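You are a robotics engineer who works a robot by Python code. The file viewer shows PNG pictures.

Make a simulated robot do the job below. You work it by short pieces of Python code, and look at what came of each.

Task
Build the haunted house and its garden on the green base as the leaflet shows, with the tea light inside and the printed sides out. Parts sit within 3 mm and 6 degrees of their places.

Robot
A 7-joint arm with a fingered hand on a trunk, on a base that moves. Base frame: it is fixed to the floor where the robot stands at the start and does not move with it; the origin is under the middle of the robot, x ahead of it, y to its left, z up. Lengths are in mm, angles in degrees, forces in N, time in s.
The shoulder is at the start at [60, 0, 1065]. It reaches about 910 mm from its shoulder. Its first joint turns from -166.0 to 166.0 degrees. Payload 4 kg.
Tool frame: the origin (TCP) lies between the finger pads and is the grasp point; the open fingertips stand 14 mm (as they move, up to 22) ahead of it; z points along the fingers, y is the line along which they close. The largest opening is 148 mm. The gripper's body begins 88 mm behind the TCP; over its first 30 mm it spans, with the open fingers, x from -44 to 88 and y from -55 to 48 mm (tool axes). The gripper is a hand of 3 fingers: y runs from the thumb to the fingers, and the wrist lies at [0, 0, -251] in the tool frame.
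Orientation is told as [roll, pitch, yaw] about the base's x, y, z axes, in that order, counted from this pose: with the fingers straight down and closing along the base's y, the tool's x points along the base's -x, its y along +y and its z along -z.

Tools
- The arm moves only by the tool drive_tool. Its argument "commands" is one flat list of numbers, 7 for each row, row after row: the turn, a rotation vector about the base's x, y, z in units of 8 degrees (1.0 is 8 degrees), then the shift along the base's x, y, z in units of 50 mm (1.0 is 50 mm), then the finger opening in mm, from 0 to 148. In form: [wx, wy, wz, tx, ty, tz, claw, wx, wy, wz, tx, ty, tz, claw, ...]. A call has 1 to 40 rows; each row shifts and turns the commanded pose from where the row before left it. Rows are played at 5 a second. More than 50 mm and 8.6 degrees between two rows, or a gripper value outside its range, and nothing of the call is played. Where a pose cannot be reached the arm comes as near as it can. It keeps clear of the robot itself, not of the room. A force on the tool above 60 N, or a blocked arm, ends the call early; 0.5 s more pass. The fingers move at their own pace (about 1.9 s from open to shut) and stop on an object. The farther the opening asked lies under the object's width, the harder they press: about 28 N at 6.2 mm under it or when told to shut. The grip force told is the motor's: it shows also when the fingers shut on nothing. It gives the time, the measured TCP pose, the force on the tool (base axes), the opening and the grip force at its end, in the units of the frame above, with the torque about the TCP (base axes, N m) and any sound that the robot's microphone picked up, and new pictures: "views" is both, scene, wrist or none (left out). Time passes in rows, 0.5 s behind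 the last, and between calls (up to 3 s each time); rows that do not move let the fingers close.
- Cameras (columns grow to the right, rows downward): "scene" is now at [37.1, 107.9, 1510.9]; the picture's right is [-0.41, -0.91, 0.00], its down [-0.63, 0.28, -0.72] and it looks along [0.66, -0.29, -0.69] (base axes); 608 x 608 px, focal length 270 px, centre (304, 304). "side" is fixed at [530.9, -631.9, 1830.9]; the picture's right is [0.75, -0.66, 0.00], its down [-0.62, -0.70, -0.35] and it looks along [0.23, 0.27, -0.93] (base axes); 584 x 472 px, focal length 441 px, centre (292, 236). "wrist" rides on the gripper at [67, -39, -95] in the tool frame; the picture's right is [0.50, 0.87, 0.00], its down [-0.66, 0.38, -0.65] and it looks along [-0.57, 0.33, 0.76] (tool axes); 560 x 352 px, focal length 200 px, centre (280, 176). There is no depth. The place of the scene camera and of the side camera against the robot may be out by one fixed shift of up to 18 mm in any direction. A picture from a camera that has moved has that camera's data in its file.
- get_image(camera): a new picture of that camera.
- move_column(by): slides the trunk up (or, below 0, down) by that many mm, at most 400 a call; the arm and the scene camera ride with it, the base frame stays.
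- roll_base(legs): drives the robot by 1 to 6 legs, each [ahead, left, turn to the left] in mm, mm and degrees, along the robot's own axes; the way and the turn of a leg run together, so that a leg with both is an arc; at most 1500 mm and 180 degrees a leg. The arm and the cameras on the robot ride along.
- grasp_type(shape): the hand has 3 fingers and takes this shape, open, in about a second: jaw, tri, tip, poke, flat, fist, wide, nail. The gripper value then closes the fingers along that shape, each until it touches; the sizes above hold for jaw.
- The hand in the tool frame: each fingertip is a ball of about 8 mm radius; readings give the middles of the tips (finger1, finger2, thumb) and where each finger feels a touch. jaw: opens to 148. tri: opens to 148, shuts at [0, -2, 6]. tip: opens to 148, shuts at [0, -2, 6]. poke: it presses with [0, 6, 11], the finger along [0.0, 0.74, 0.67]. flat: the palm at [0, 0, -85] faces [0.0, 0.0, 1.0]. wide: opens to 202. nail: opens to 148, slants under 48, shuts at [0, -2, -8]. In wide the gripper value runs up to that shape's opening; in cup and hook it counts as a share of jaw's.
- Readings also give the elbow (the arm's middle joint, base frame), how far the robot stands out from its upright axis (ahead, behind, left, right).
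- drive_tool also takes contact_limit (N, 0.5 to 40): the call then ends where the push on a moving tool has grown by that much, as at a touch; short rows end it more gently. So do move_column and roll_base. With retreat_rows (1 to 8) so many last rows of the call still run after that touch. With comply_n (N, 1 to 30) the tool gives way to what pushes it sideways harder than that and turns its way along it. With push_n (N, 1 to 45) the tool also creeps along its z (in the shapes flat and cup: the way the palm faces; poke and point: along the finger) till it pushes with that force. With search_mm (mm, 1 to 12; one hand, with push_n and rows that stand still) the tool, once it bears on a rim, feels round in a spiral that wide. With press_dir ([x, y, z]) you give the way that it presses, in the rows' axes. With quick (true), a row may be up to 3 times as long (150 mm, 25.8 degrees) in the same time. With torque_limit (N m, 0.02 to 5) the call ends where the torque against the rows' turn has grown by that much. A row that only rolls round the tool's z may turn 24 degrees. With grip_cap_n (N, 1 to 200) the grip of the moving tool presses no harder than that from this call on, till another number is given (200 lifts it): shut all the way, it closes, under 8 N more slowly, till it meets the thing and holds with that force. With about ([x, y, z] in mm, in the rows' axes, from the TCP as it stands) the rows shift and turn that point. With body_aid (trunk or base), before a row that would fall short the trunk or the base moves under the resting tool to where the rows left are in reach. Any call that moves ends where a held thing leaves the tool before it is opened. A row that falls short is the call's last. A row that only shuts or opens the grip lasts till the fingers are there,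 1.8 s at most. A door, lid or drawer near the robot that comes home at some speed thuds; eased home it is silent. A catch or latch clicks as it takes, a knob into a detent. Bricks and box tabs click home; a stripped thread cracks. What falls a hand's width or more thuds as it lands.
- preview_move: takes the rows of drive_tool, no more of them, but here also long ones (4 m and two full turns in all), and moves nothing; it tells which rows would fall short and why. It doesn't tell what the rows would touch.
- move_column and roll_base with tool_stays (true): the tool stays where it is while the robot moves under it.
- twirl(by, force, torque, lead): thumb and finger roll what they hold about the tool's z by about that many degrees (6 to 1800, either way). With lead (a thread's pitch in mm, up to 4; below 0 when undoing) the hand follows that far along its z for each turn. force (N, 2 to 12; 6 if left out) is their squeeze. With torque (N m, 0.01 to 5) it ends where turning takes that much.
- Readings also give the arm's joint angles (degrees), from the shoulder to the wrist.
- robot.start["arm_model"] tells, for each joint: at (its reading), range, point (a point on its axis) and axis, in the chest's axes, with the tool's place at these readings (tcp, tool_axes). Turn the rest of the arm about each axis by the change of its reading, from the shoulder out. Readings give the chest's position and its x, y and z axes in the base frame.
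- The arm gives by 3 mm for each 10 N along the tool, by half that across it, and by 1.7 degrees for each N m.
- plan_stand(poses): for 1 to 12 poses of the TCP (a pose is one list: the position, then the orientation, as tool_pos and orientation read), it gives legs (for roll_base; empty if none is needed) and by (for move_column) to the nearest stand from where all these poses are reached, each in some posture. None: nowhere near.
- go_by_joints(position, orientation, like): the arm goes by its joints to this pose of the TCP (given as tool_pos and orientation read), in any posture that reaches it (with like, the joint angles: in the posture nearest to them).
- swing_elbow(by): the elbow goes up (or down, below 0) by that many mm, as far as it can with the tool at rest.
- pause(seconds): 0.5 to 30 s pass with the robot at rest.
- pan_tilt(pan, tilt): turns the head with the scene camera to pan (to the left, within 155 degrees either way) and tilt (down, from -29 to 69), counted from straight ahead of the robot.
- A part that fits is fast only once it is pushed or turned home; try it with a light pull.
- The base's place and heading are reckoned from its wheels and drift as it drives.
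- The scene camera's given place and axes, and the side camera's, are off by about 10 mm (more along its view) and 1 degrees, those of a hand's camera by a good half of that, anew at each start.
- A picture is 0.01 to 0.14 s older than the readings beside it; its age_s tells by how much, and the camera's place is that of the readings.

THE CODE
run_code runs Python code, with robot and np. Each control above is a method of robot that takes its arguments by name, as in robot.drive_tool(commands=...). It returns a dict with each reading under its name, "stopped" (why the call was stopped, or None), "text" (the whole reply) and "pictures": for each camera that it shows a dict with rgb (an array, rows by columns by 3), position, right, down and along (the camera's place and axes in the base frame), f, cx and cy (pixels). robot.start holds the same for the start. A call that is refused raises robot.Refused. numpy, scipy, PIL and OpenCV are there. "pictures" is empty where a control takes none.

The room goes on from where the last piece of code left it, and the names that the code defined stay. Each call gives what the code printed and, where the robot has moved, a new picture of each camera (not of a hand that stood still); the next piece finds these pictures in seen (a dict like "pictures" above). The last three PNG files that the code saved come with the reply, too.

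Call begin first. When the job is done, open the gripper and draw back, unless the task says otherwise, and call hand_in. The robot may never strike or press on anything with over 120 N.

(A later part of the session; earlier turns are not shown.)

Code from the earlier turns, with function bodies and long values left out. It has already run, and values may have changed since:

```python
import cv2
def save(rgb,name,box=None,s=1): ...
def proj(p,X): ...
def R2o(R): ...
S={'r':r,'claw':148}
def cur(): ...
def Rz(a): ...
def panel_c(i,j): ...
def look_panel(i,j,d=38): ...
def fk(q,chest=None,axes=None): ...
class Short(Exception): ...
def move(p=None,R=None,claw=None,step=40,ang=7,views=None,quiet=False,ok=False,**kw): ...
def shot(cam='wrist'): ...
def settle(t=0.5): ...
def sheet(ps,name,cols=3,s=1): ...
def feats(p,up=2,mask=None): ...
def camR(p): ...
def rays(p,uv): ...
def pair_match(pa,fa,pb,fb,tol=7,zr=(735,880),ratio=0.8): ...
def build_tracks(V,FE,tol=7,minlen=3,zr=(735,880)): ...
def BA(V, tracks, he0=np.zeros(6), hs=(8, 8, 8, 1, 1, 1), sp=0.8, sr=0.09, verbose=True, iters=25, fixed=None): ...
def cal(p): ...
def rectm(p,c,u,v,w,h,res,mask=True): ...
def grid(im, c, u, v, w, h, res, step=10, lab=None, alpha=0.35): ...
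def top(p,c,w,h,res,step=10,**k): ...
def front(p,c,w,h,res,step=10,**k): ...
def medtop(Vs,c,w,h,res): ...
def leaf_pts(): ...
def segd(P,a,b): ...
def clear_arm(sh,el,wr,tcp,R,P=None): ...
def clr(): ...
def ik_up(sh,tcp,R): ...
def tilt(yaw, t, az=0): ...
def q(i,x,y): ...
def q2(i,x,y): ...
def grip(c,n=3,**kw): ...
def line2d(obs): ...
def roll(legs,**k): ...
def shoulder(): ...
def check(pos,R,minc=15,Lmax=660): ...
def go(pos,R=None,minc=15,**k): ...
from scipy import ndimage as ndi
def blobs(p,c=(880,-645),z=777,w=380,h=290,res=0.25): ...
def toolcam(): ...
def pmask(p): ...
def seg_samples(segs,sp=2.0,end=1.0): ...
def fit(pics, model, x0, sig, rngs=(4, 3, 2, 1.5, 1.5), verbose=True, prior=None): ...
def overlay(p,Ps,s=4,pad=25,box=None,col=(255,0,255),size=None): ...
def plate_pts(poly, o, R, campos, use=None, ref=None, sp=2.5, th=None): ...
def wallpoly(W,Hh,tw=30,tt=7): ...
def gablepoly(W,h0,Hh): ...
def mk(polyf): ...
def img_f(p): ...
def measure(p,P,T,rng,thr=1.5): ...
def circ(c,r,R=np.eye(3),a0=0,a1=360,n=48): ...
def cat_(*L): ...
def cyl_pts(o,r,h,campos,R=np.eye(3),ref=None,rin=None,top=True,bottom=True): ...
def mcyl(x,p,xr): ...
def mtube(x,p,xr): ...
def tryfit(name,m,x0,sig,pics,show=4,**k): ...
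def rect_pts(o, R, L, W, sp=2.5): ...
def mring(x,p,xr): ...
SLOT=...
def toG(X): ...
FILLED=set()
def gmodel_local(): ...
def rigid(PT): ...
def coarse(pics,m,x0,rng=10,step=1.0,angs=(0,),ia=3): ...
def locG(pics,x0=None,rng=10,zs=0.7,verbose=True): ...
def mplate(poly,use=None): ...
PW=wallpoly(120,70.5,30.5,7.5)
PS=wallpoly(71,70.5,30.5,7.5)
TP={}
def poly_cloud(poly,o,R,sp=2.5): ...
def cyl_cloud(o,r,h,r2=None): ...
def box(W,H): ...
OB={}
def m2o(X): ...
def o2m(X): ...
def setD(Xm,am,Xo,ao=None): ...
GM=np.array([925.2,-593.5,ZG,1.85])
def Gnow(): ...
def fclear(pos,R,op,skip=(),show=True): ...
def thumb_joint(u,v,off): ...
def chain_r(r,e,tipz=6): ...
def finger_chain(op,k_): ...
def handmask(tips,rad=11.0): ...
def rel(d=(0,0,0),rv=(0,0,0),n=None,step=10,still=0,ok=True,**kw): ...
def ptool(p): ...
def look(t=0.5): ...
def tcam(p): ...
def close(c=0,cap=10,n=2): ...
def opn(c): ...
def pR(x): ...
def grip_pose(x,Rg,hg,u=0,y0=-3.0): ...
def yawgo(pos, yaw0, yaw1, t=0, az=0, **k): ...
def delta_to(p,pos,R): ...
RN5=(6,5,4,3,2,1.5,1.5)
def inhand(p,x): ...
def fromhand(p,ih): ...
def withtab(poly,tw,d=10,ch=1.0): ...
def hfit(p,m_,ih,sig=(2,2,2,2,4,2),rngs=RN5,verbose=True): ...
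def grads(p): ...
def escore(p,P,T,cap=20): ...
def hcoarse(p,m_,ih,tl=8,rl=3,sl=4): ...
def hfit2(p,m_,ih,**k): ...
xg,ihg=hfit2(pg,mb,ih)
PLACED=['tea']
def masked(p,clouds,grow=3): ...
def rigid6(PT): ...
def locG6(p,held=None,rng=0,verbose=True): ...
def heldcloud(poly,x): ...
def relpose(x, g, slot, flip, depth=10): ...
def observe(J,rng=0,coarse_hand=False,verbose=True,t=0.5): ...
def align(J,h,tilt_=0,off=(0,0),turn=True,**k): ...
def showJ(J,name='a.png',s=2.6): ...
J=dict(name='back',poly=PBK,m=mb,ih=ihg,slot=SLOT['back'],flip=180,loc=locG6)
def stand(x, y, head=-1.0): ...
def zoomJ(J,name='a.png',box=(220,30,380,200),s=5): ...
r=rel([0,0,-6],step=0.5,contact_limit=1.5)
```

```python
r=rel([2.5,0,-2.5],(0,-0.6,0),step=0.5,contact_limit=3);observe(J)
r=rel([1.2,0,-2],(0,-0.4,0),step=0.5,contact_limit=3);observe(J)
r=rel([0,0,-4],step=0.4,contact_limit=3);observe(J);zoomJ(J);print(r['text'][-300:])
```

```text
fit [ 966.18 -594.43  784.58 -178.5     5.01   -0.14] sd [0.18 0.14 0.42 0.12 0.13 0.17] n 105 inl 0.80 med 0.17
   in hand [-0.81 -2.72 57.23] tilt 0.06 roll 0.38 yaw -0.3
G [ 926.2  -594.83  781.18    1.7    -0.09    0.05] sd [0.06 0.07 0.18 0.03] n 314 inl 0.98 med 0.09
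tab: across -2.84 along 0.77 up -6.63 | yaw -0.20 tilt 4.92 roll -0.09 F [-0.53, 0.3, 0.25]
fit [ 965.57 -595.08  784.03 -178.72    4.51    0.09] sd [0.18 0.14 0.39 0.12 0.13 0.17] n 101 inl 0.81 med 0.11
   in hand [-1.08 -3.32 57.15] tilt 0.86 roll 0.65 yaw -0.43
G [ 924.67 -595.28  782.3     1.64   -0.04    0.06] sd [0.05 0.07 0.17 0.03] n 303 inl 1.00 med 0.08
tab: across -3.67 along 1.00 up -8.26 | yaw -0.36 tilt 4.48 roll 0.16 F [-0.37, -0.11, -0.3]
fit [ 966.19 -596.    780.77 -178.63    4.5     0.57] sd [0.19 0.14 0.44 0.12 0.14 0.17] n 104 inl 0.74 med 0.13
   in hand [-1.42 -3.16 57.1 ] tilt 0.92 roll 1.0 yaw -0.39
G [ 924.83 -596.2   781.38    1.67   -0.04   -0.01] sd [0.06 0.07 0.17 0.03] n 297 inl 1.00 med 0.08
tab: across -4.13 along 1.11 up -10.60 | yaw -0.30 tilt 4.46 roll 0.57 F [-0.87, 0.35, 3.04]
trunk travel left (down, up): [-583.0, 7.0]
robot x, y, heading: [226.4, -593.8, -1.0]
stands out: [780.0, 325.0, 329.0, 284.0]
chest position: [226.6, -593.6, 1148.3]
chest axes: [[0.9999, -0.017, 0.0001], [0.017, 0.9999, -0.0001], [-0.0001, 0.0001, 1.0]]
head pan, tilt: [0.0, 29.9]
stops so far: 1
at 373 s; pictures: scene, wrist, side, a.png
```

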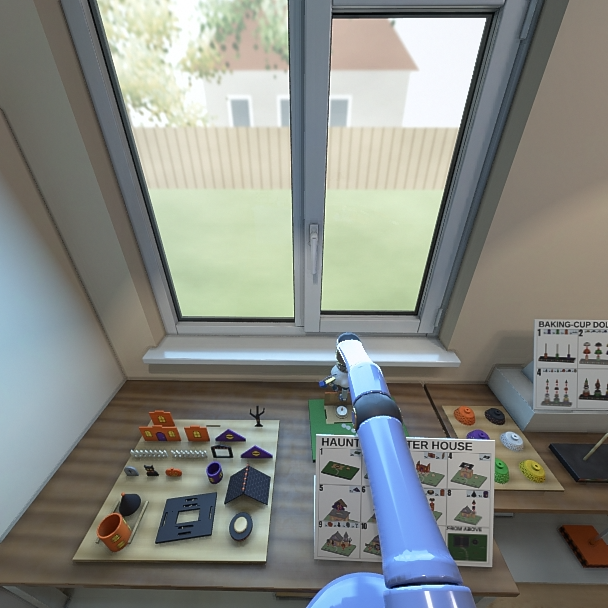

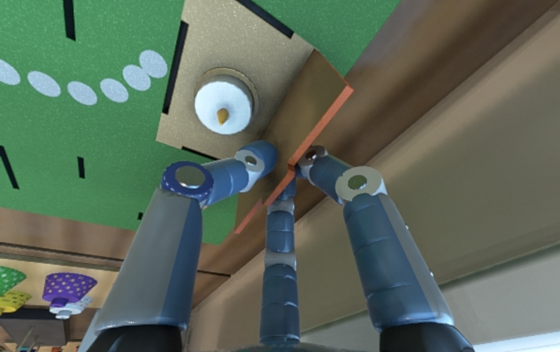

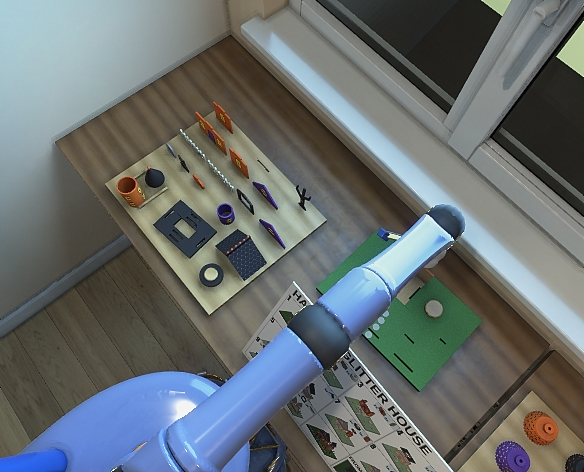

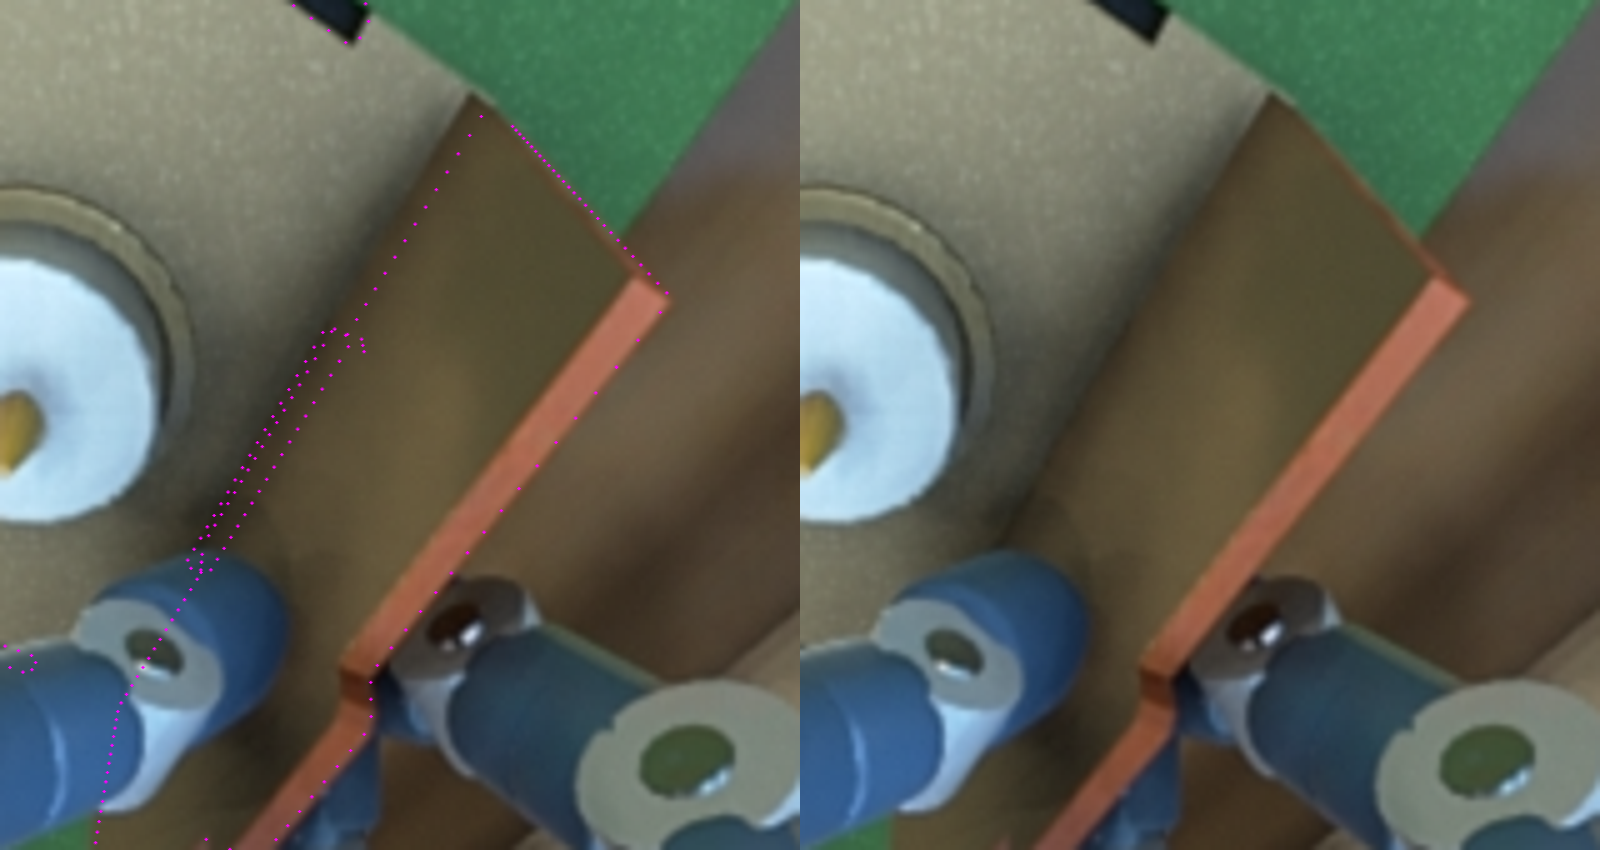

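```python
def sounds(r): return [l for l in r['text'].split('\n') if any(w in l for w in ('sound','click','thud','crack','heard'))]
r=rel([0,0,-1.2],step=0.3,contact_limit=5);print(sounds(r));settle();print(S['r']['mean force'])
r=rel([0,0,1.2],step=0.6)
r=opn(30);print(sounds(r));rel([0,0,45],step=5)
def seated(J,p,g,verbose=True):
    s=J['slot'];m_=mplate(J['poly0']);x=np.r_[g[:3]+pR(g)@[s[0],s[1],s[4] if len(s)>4 else 0],g[3]+s[3]+J['flip'],0,0]
    best=max(np.arange(-4,4.1,0.5),key=lambda t:escore(p,*m_(x+[0,0,0,0,t,0],p,x))[0]);x[4]=best
    x=fit([p],m_,x,[0.7,0.7,2,1,3,1],rngs=(3,2,1.5,1.5),verbose=False)
    e,a,_,_=relpose(x,g,s,J['flip'],0);print(J['name'],'seated: offset',e,'angles',a,'inl %.2f'%fit.info['inl'],'n',fit.info['n']);return x,m_
def placed(J):
    s=J['slot'];FILLED.add(J['name']);PLACED.append(J['name'])
    OB[J['name']]=poly_cloud(J['poly0'],GM[:3]+Rz(GM[3])@[s[0],s[1],s[4] if len(s)>4 else 0],Rz(GM[3]+s[3]+J['flip']))
J['poly0']=PW;placed(J);JB=J
go([900,-593,915],tilt(-88,0),claw=100);p=look();g=locG6(p);x,m_=seated(J,p,g)
save(overlay(p,m_(x,p,x)[0],s=2.6,box=[0,0,560,352]),'a.png')
```

```text
[]
[-0.65, 0.65, 6.51]
[]
G [ 925.47 -594.94  780.9     1.72   -0.04    0.02] sd [0.06 0.09 0.24 0.05] n 340 inl 0.99 med 0.06
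back seated: offset [ 0.11  0.42 -0.66] angles [ 0.02  3.72 -0.17] inl 0.88 n 139
at 381 s; pictures: scene, wrist, side, a.png
```

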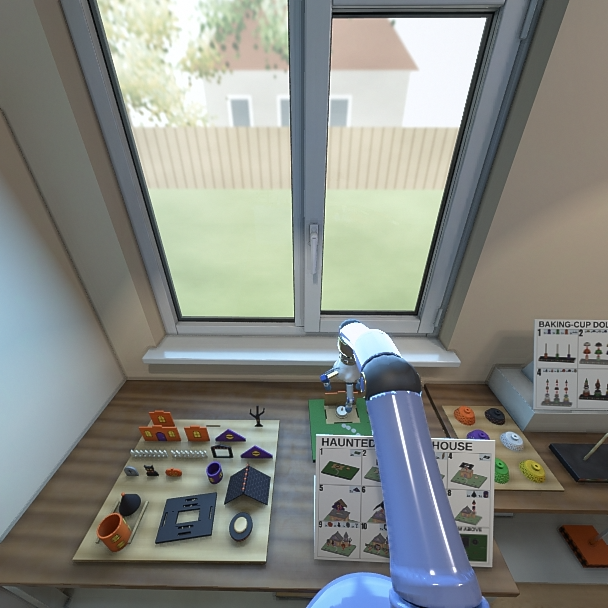

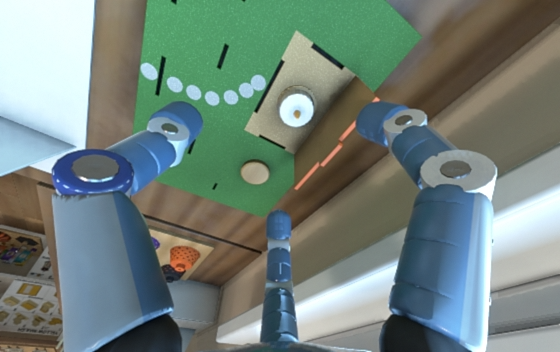

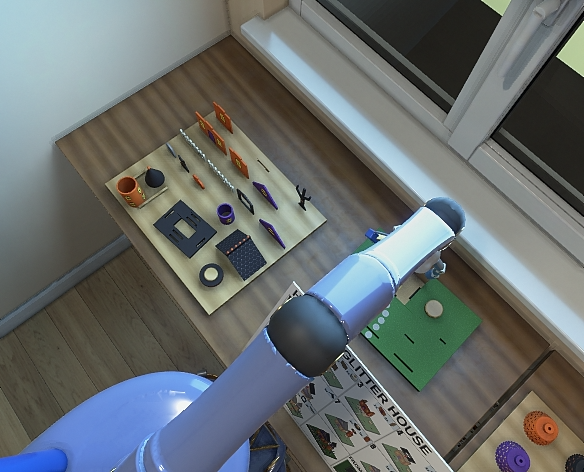

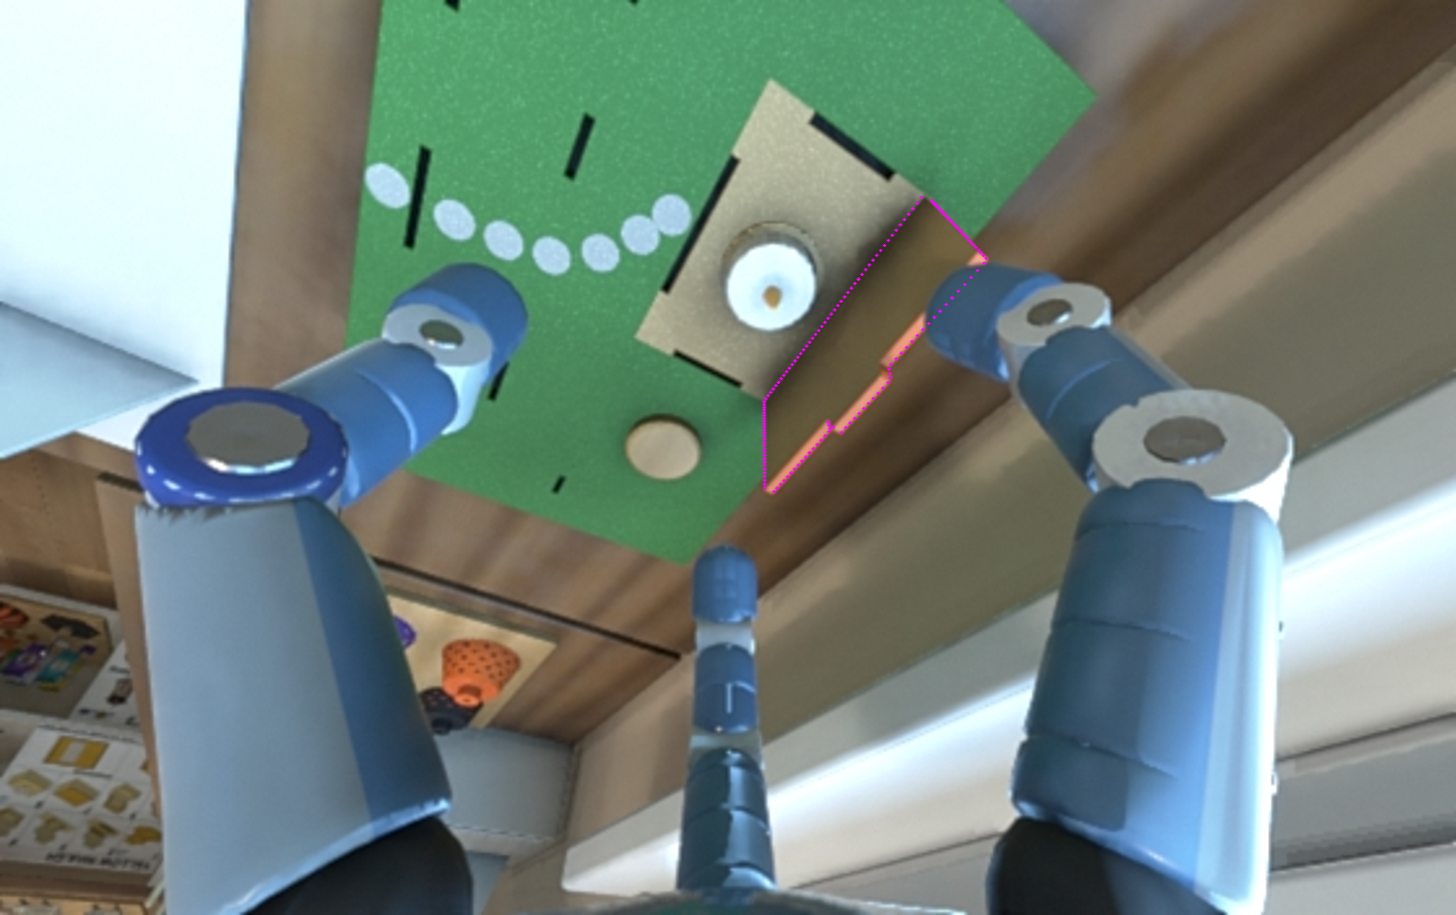

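```python
def tool_yaw():
    return R2o(cur()[1])[2]
def travel(pos,yaw,y_now=None,**k):
    # vertical tool; yaw given in the range -270..90 and turned through that range
    y0=tool_yaw() if y_now is None else y_now
    if y0>100: y0-=360
    n=max(1,int(np.ceil(abs(yaw-y0)/120)));p0=cur()[0]
    for i in range(1,n+1): go(p0+(np.array(pos)-p0)*i/n,tilt(y0+(yaw-y0)*i/n,0),**k)
def approach(J,op=30,hover=45,rng=6,show=True):
    m0=mplate(J['poly0'],J.get('use0'));xm=J['xm'];x=np.r_[m2o(xm[:3]),-1.05+S['D'][2],0,0]
    gp,gR=grip_pose(x,J['RG'],J['hg'],J.get('u',0));fclear(gp,gR,op,skip=(J['key'],))
    go(gp+[0,0,hover],gR,claw=op);p=look()
    x=coarse([p],m0,x,rng=rng);x=fit([p],m0,x,[3,3,.5,.5,1,.2],rngs=(3,2,1.5,1.5));J.update(x0=x,p0=p,m0=m0)
    if show: save(overlay(p,m0(x,p,x)[0],s=2.2,box=[100,0,460,280]),'a.png')
    return x
def grab(J,cap=20,lift=16):
    x,p,m0=J['x0'],J['p0'],J['m0'];setD(J['xm'],-1.05,x[:3])
    f=lambda x:grip_pose(x,J['RG'],J['hg'],J.get('u',0),J.get('y0',-3.0))
    d,rv=delta_to(p,*f(x));rel([d[0],d[1],0],rv);rel([0,0,d[2]],step=4,contact_limit=3,ok=False)
    for it in range(3):
        p=look();x=fit([p],m0,x,[2,2,.7,.5,1,.2],rngs=RN5);d,rv=delta_to(p,*f(x))
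        if np.hypot(d[0],d[1])<0.6 and abs(d[2])<1.5: break
        rel(d)
    print('left',d,rv);J['x1']=x
    close(0,cap);ih=inhand(p,x);r=rel([0,0,lift],step=1.5,contact_limit=6,ok=False)
    J['m']=mplate(J['poly'],J.get('use'));p=look();x,J['ih']=hfit(p,J['m'],ih,sig=(1.5,1.5,1.5,1,2,1),rngs=(4,3,2,1.5,1.5));J['p']=p
    del OB[J['key']]
    save(overlay(p,J['m'](x,p,x)[0],s=3.5,box=[190,20,400,260]),'b.png')
PSD=withtab(PS,40)
J=dict(name='sideL',key='sideB',xm=TP['sideB'],poly0=PS,poly=PSD,RG=tilt(90,0),hg=55,slot=SLOT['sideL'],flip=180,loc=locG6)
go([850,-560,980],tilt(-60,0),claw=30)
stand(227,-425)
travel([826,-130,950],80)
approach(J);print(S['r']['joint angles'])
```

```text
base [219.8, -424.7, -1.0] chest [218.7, -427.7, 1147.9] t 384.4 None [684.0, 330.0, 330.0, 323.0]
base [224.5, -426.2, -0.9] chest [227.3, -427.8, 1147.2] t 385.3 None [684.0, 325.0, 329.0, 323.0]
finger clearance {'front': 25.8, 'fenceB': 33.6, 'gate': 42.2, 'gable1': 47.6}
fit [ 828.88 -109.97  776.44   -1.22   -0.24   -0.02] sd [0.16 0.24 0.49 0.2  0.14 0.17] n 88 inl 0.99 med 0.12
[-17.7, 70.1, 34.0, 51.5, -34.7, 66.6, -133.5]
at 392 s; pictures: scene, wrist, side, a.png
```

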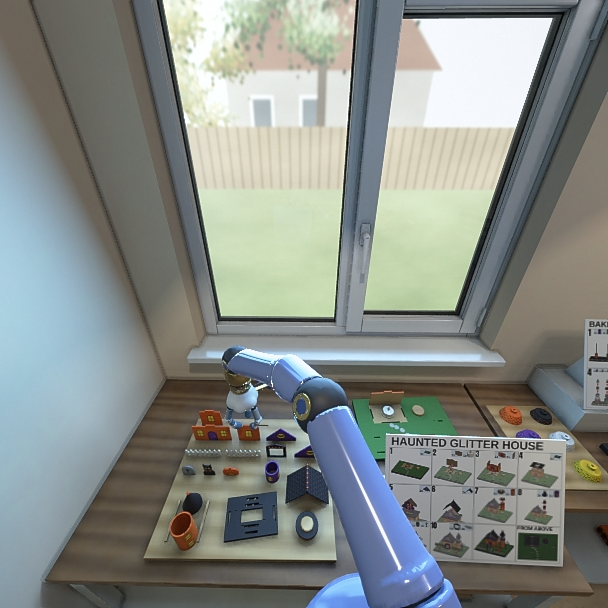

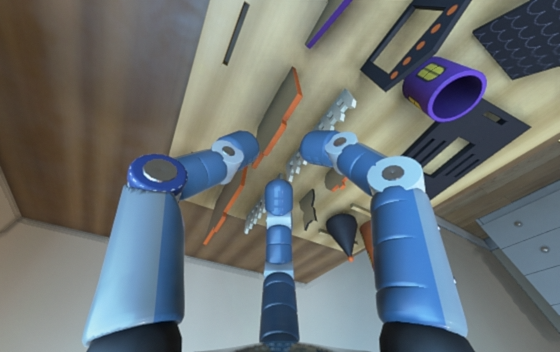

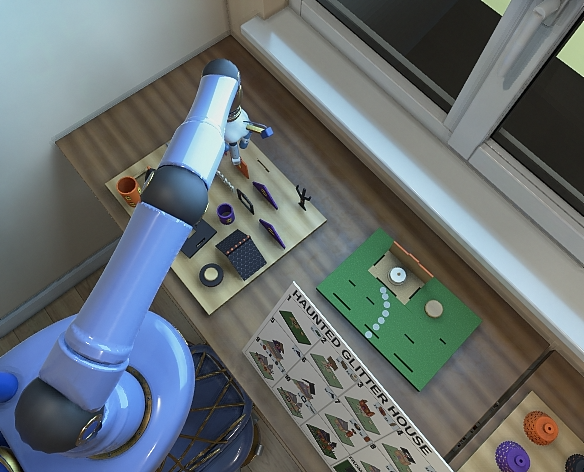

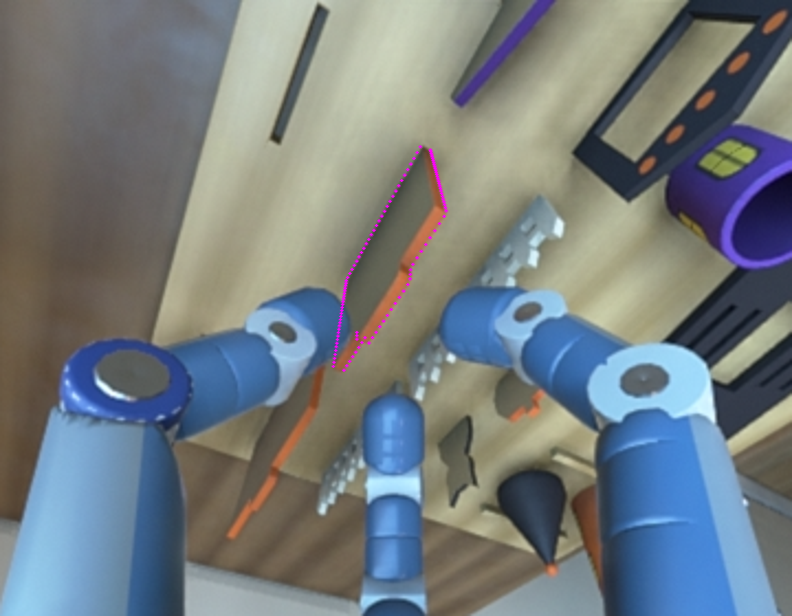

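```python
grab(J)
rel([0,0,90],step=8)
p=look();x,J['ih']=hfit(p,J['m'],J['ih'],rngs=(3,2,1.5,1.5))
def hover_pose(J,h,off=(0,0),g=None):
    g=np.r_[Gnow(),0,0] if g is None else g;s=J['slot'];Rs=Rz(g[3]+s[3]+J['flip']);R=Rs@J['ih'][1].T
    so=g[:3]+Rz(g[3])@[s[0],s[1],s[4] if len(s)>4 else 0]+Rs@[off[0],off[1],h+J.get('depth',10)]
    return so-R@J['ih'][0],R
travel([830,-200,990],40,step=15,ang=4)
travel([860,-420,990],2,step=15,ang=4)
hp,hR=hover_pose(J,15,(0,-8));print(hp,R2o(hR));fclear(hp,hR,4)
go(hp+[0,0,70],hR,step=15);print(clr(),S['r']['joint angles'])
observe(J,rng=8);showJ(J)
```

```text
drift [ 1.57 -2.3  -0.18]
fit [ 829.44 -110.28  776.14   -1.13   -0.14   -0.08] sd [0.16 0.26 0.47 0.19 0.14 0.16] n 84 inl 0.90 med 0.10
left [0.06 0.1  0.07] [-0.06 -0.16  0.35]
open 3.2 gf 19.7 tips [[5.2, 4.5, 4.9], [-5.9, 3.6, 5.2], [0.9, -9.5, 4.8]] F [-0.08, -0.19, 0.02] ['touch: [-, -, [-0.1, -4.9, 5.5]]']
fit [ 830.83 -112.05  794.76   -1.71   -1.37   -1.73] sd [0.18 0.34 0.63 0.22 0.16 0.28] n 75 inl 0.85 med 0.15
   in hand [ 1.99 -4.94 59.56] tilt 1.51 roll -1.41 yaw -0.35
fit [ 828.91 -112.54  883.89   -2.35   -0.29   -0.91] sd [0.19 0.33 0.69 0.22 0.16 0.28] n 76 inl 0.79 med 0.13
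   in hand [ 0.66 -3.5  59.29] tilt 0.39 roll -0.56 yaw -0.94
[ 916.4  -535.2   865.82] [ 0.39 -0.56  2.6 ]
finger clearance {'back': 27.4, 'tea': 58.2}
{'upper': 182, 'fore': 155, 'hand': 182, 'cam': 130} [15.8, 65.9, 19.2, 44.3, -18.0, 71.5, -95.4]
fit [ 918.56 -536.39  874.31  -89.22    1.44    0.82] sd [0.3  0.19 0.64 0.19 0.15 0.25] n 73 inl 0.99 med 0.05
   in hand [-1.19 -1.34 60.39] tilt -1.1 roll 0.29 yaw -1.8
G [ 925.86 -596.13  780.3     1.7     0.      0.02] sd [0.07 0.08 0.28 0.09] n 153 inl 1.00 med 0.06
tab: across -2.20 along -5.38 up 84.00 | yaw -0.92 tilt 1.43 roll 0.83 F [0.07, -0.11, -0.47]
at 414 s; pictures: scene, wrist, side, b.png, a.png
```

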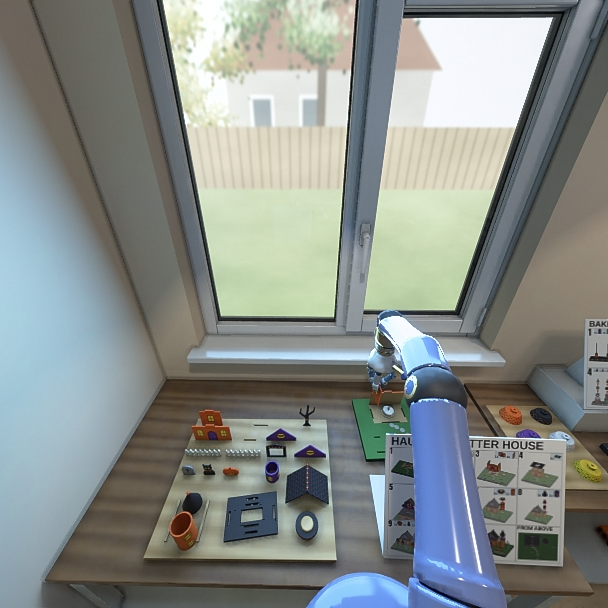

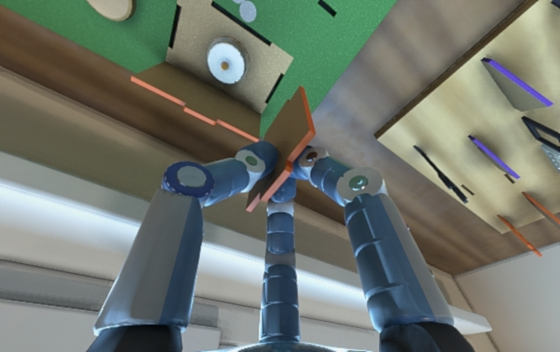

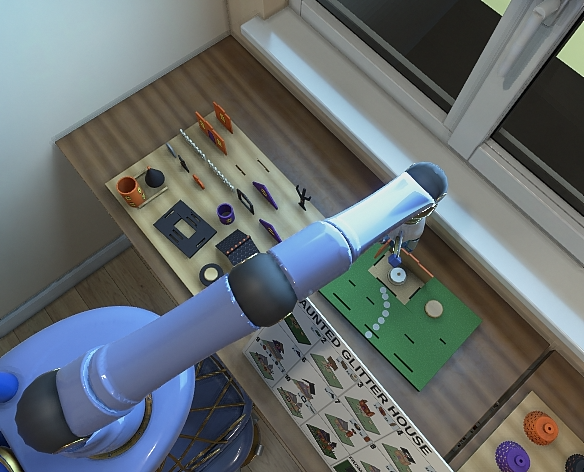

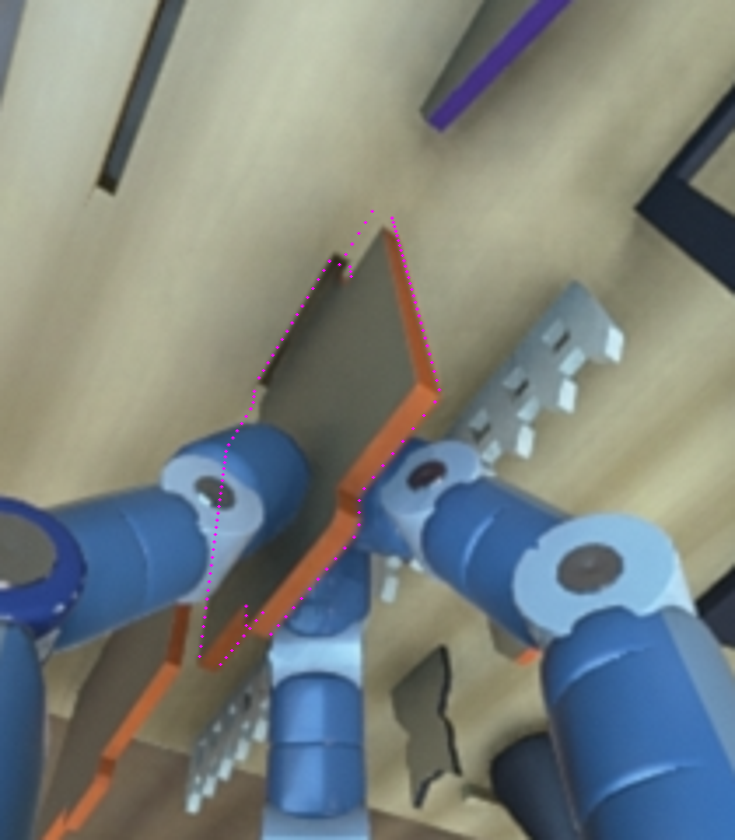

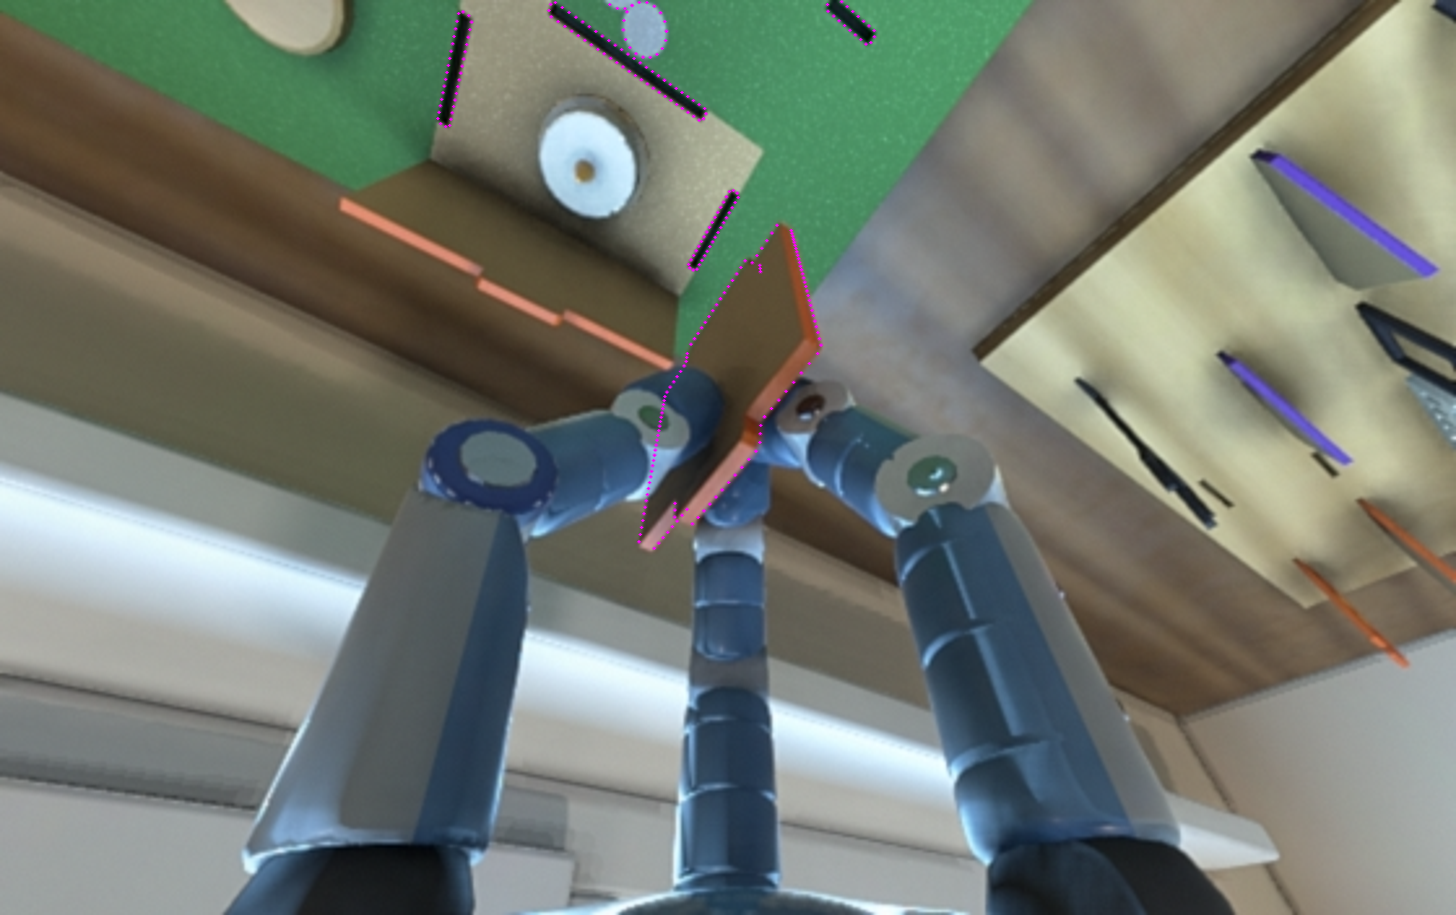

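```python
align(J,25,off=(0,-8),step=6);observe(J)
align(J,10,off=(0,-7));observe(J)
align(J,8,off=(0,0),step=1);observe(J);showJ(J);zoomJ(J,'b.png')
p=J['p'];seated(JB,masked(p,[heldcloud(J['poly'],J['x'])]),J['g'])
```

```text
fit [ 914.82 -540.56  815.48  -88.02   -0.49   -0.34] sd [0.33 0.21 0.7  0.22 0.15 0.27] n 73 inl 0.85 med 0.08
   in hand [-0.44 -2.21 60.85] tilt -0.24 roll -0.33 yaw -1.56
G [ 925.25 -597.42  781.44    1.68    0.      0.01] sd [0.06 0.09 0.23 0.07] n 137 inl 0.99 med 0.07
tab: across 0.94 along -8.82 up 24.03 | yaw 0.30 tilt -0.50 roll -0.33 F [-0.14, -0.02, -0.23]
fit [ 914.96 -540.77  801.46  -87.5    -1.96   -1.67] sd [0.34 0.19 0.67 0.22 0.16 0.27] n 74 inl 0.85 med 0.09
   in hand [ 1.65 -4.37 60.32] tilt 1.33 roll -1.64 yaw -1.03
G [ 925.66 -596.17  780.49    1.64    0.      0.03] sd [0.06 0.09 0.22 0.06] n 133 inl 0.98 med 0.08
tab: across 2.65 along -9.40 up 10.95 | yaw 0.87 tilt -1.99 roll -1.67 F [0.4, 0.55, 0.07]
fit [ 921.74 -540.84  800.85  -88.08   -0.8    -0.7 ] sd [0.37 0.21 0.67 0.23 0.16 0.3 ] n 77 inl 0.79 med 0.15
   in hand [ 2.72 -5.64 59.66] tilt 2.15 roll -2.16 yaw -0.82
G [ 925.3  -596.51  782.28    1.63    0.01    0.  ] sd [0.06 0.1  0.23 0.08] n 95 inl 1.00 med 0.08
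tab: across 2.40 along -2.10 up 8.57 | yaw 0.29 tilt -0.80 roll -0.69 F [-0.38, 0.35, 0.07]
back seated: offset [-0.12  0.4  -0.42] angles [ 0.02 -2.14 -0.06] inl 0.98 n 99
at 421 s; pictures: scene, wrist, side, a.png, b.png
```

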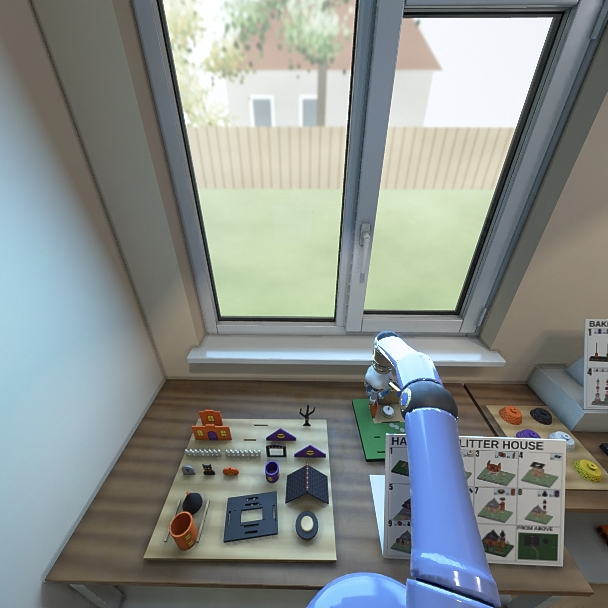

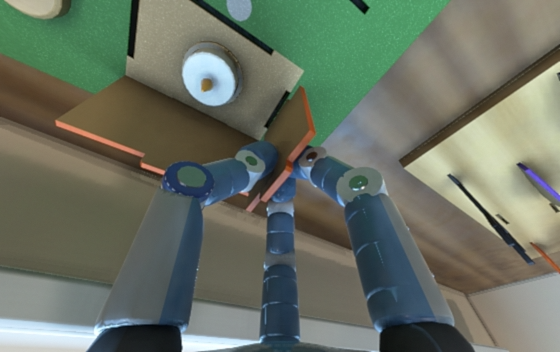

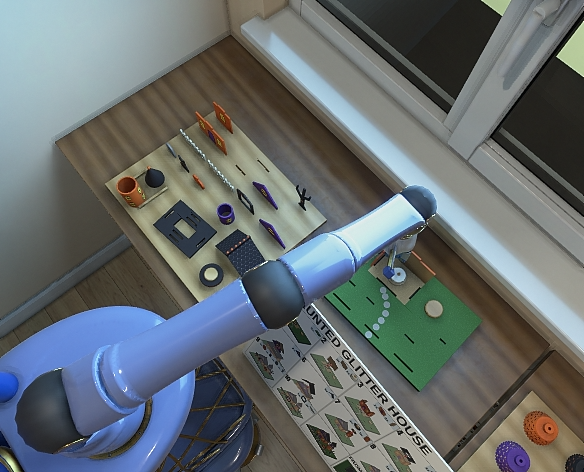

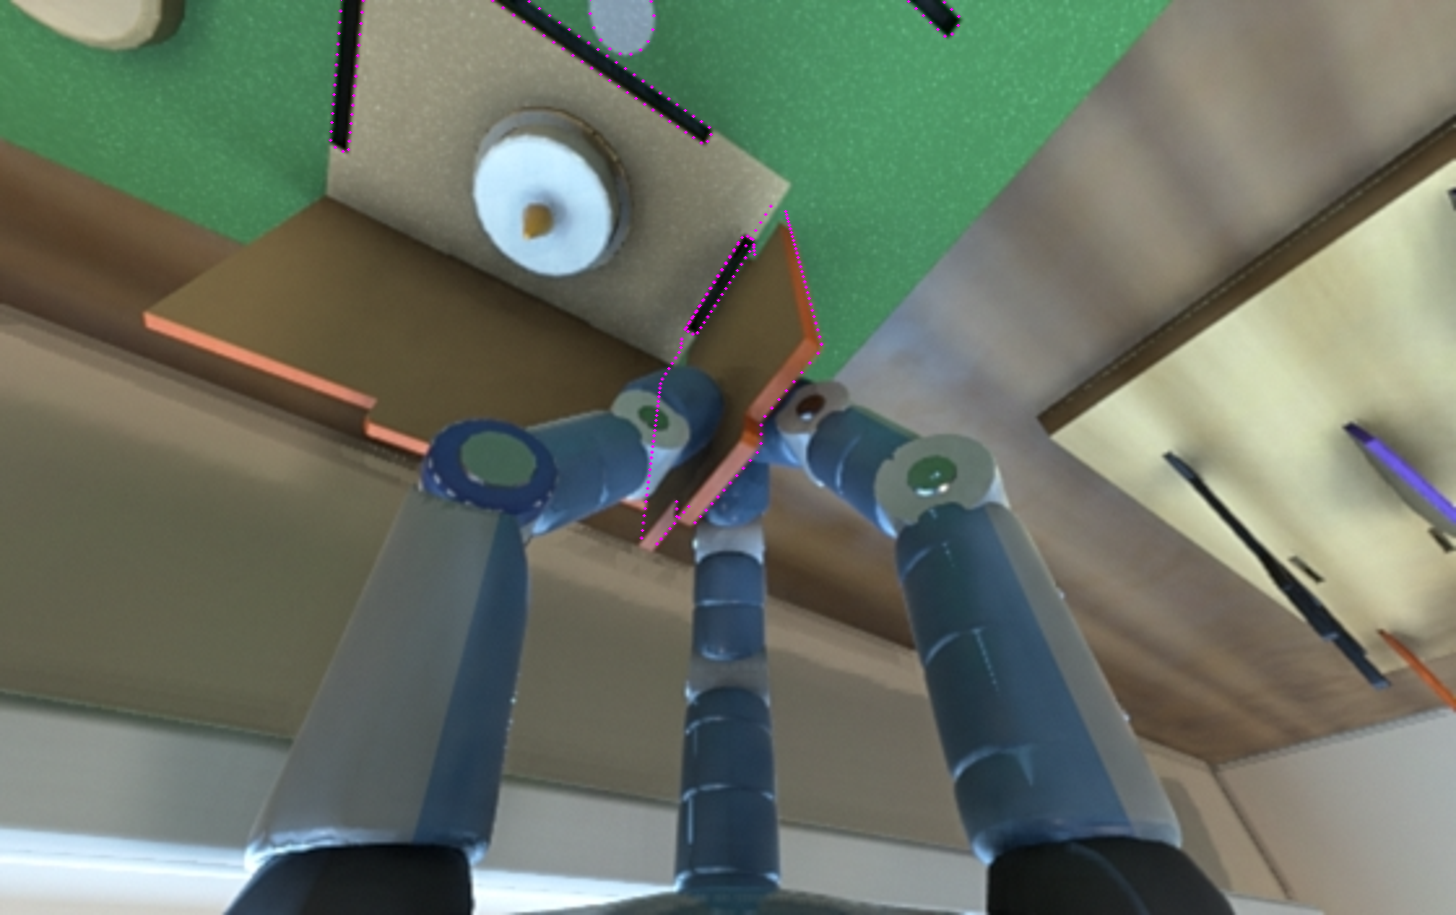

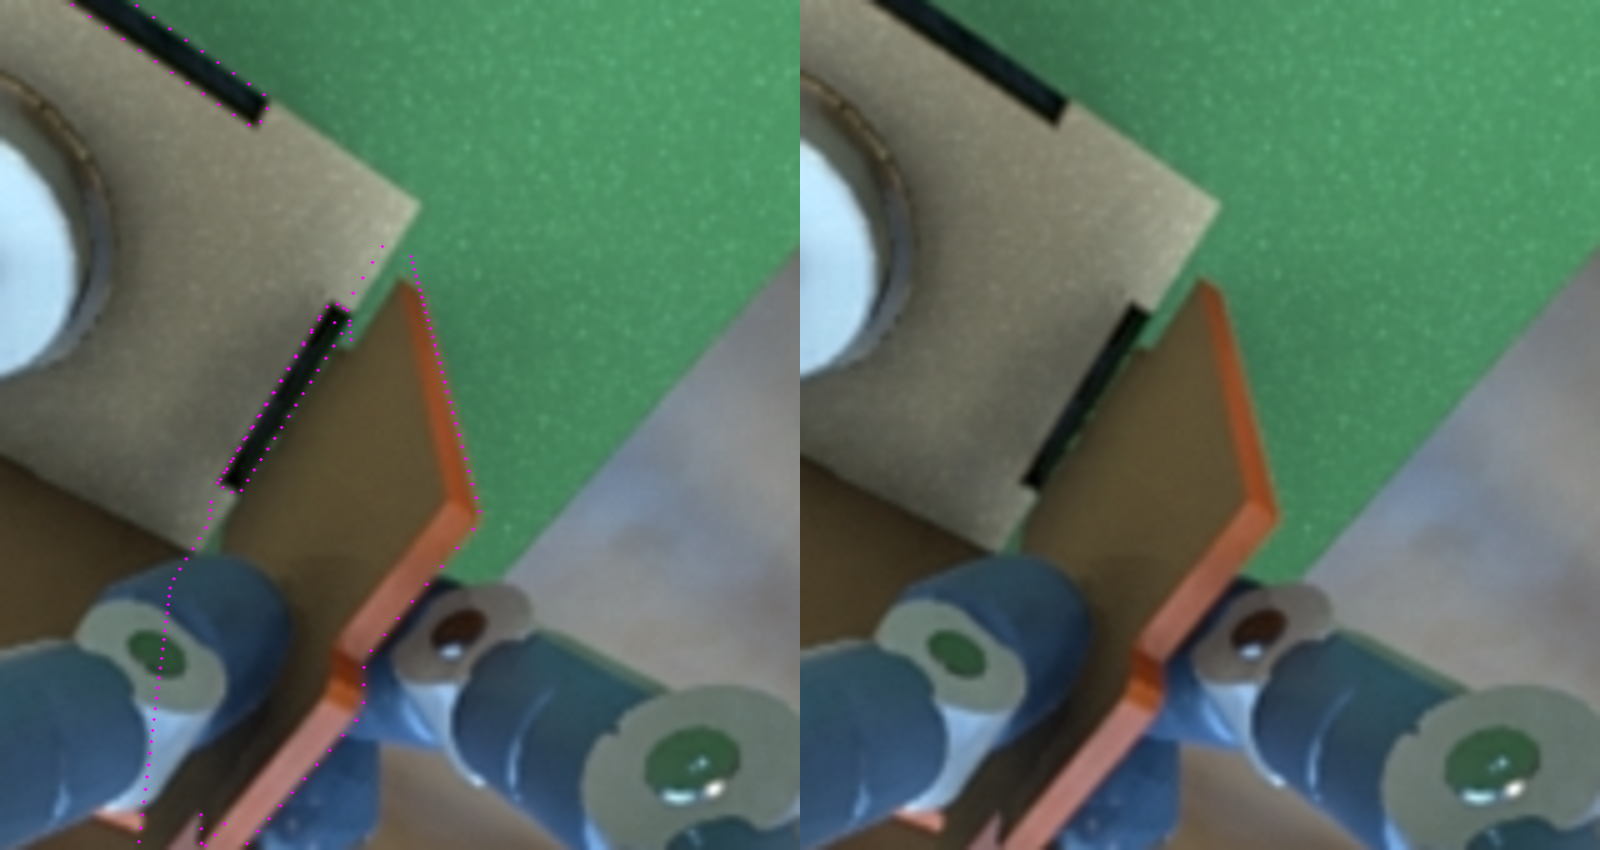

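```python
def measure_in(p,P,T,O,rng):
    uv=proj(p,P);t=proj(p,P+T*0.5)-uv;t/=np.linalg.norm(t,axis=1,keepdims=True)+1e-9;n=np.c_[-t[:,1],t[:,0]]
    n*=np.sign(((proj(p,P+O*0.5)-uv)*n).sum(1))[:,None]
    s=np.arange(-rng-1,rng+1.01,0.25);acc=0;accg=0
    if 'f32' not in p: p['f32']=np.asarray(p['rgb']).astype(np.float32)
    for o in (-1,0,1):
        Q=(uv[:,None]+t[:,None]*o+n[:,None]*s[None,:,None]-0.5).astype(np.float32)
        acc=acc+cv2.remap(img_f(p),Q[...,0],Q[...,1],cv2.INTER_CUBIC)/3;accg=accg+cv2.remap(p['f32'],Q[...,0],Q[...,1],cv2.INTER_CUBIC)/3
    gg=np.linalg.norm(ndi.gaussian_filter1d(accg,2.0,axis=1,order=1),axis=2)*4
    g=np.linalg.norm(ndi.gaussian_filter1d(acc,2.0,axis=1,order=1),axis=2)*4
    pk=np.zeros_like(g,bool);pk[:,4:-4]=(g[:,4:-4]>=g[:,3:-5])&(g[:,4:-4]>g[:,5:-3])
    pk&=(gg>7)&(gg>0.3*(gg*pk).max(1,keepdims=True))
    j=np.argmax(pk,1);i=np.arange(len(j));has=pk[i,j];j=np.clip(j,1,len(s)-2)
    a,b,c=g[i,j-1],g[i,j],g[i,j+1];off=s[j]+0.25*np.clip(0.5*(a-c)/(a-2*b+c-1e-9),-1,1)
    m=pmask(p);H_,W_=m.shape
    ins=(uv[:,0]>3)&(uv[:,0]<W_-3)&(uv[:,1]>3)&(uv[:,1]<H_-3)
    ok=ins&has&(m[np.clip(uv[:,1].astype(int),0,H_-1),np.clip(uv[:,0].astype(int),0,W_-1)]>0)
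    return uv+n*off[:,None],n,ok,b
def fit(pics,model,x0,sig,rngs=(4,3,2,1.5,1.5),verbose=True,prior=None):
    x=np.array(x0,float);x0=x.copy() if prior is None else np.array(prior,float);sig=np.array(sig,float)
    for rng in rngs:
        M=[]
        for p in pics:
            PT=model(x,p,x);M.append(measure_in(p,*PT,rng) if len(PT)==3 else measure(p,*PT,rng))
        xr=x.copy()
        def res(x):
            return np.concatenate([((proj(p,model(x,p,xr)[0])-q)*n).sum(1)[ok] for p,(q,n,ok,b) in zip(pics,M)])
        for it in range(4):
            r=res(x);sc=max(0.3,rng*0.22);w=1/(1+(r/sc)**2)/0.6**2
            J=np.array([(res(x+np.eye(len(x))[k]*1e-2)-r)/1e-2 for k in range(len(x))]).T
            Hh=J.T@(J*w[:,None])+np.diag(1/sig**2)
            x=x-np.linalg.solve(Hh,J.T@(w*r)+(x-x0)/sig**2)
    r=res(x);sd=np.sqrt(np.diag(np.linalg.inv(Hh)))
    fit.info=dict(n=len(r),inl=float((np.abs(r)<0.6).mean()) if len(r) else 0,med=float(np.median(np.abs(r))) if len(r) else 9,sd=sd)
    if verbose: print('fit',x,'sd',sd,'n',len(r),'inl %.2f med %.2f'%(fit.info['inl'],fit.info['med']))
    return x
def face_pts(poly,o,R,p,ref,use=None,sp=2.0):
    ro,rR=ref;c=rR.T@(np.asarray(p['position'])-ro);side=-1 if c[0]<0 else 1;P=[];T=[];O=[]
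    for k in range(len(poly)):
        if use is not None and k not in use: continue
        a,b=np.array(poly[k],float),np.array(poly[(k+1)%len(poly)],float);L=np.linalg.norm(b-a)
        if L<3: continue
        nrm=np.array([b[1]-a[1],a[0]-b[0]])/L;vis=nrm@(np.array([-c[1],c[2]])-a)>0
        A=np.array([side*2,-a[0],a[1]]);B=np.array([side*2,-b[0],b[1]]);ua,ub=proj(p,np.array([A,B])@rR.T+ro);Lp=np.linalg.norm(ub-ua)
        if Lp<4: continue
        n=max(1,int((Lp-3)/sp));s=np.linspace(1.8/Lp,1-1.8/Lp,n) if n>1 else np.array([.5]);Q=A+(B-A)*s[:,None]
        d=proj(p,((A+B)/2-[side*4,0,0])@rR.T+ro)-proj(p,(A+B)/2@rR.T+ro);wpx=abs(d[0]*(ub-ua)[1]-d[1]*(ub-ua)[0])/Lp
        if not vis or wpx>1.8 or wpx<0.4:
            P.append(Q);T.append(np.tile((B-A)/L,(n,1)));O.append(np.tile([0,-nrm[0],nrm[1]],(n,1)))
        if vis and wpx>4:
            P.append(Q-[side*4,0,0]);T.append(np.tile((B-A)/L,(n,1)));O.append(np.tile([-side,0,0],(n,1)))
    return np.vstack(P)@R.T+o,np.vstack(T)@R.T,np.vstack(O)@R.T
def mface(poly,use=None):
    return lambda x,p,xr:face_pts(poly,np.array(x[:3]),pR(x),p,(np.array(xr[:3]),pR(xr)),use)
IH0=(np.array([-1.19,-1.34,60.39]),None)
J['m']=mface(PSD)
x,ih=hfit(J['p'],J['m'],J['ih'],rngs=(6,5,4,3,2,1.5,1.5));J['ih']=ih
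observe(J);zoomJ(J)
```

```text
fit [ 924.93 -536.83  800.52  -88.97    2.12    1.35] sd [0.31 0.22 0.65 0.16 0.14 0.24] n 114 inl 0.89 med 0.13
   in hand [-0.65 -1.8  60.17] tilt -0.72 roll -0.04 yaw -1.71
fit [ 925.34 -536.6   799.86  -89.02    2.06    1.41] sd [0.31 0.25 0.76 0.16 0.15 0.25] n 110 inl 0.93 med 0.12
   in hand [-0.94 -1.58 60.84] tilt -0.67 roll 0.02 yaw -1.75
G [ 925.43 -596.55  782.15    1.63    0.02    0.  ] sd [0.06 0.08 0.19 0.08] n 107 inl 1.00 med 0.08
tab: across -2.29 along 1.87 up 7.72 | yaw -0.65 tilt 2.06 roll 1.42 F [-0.1, -0.42, 0.07]
at 421 s; pictures: scene, wrist, side, a.png
```

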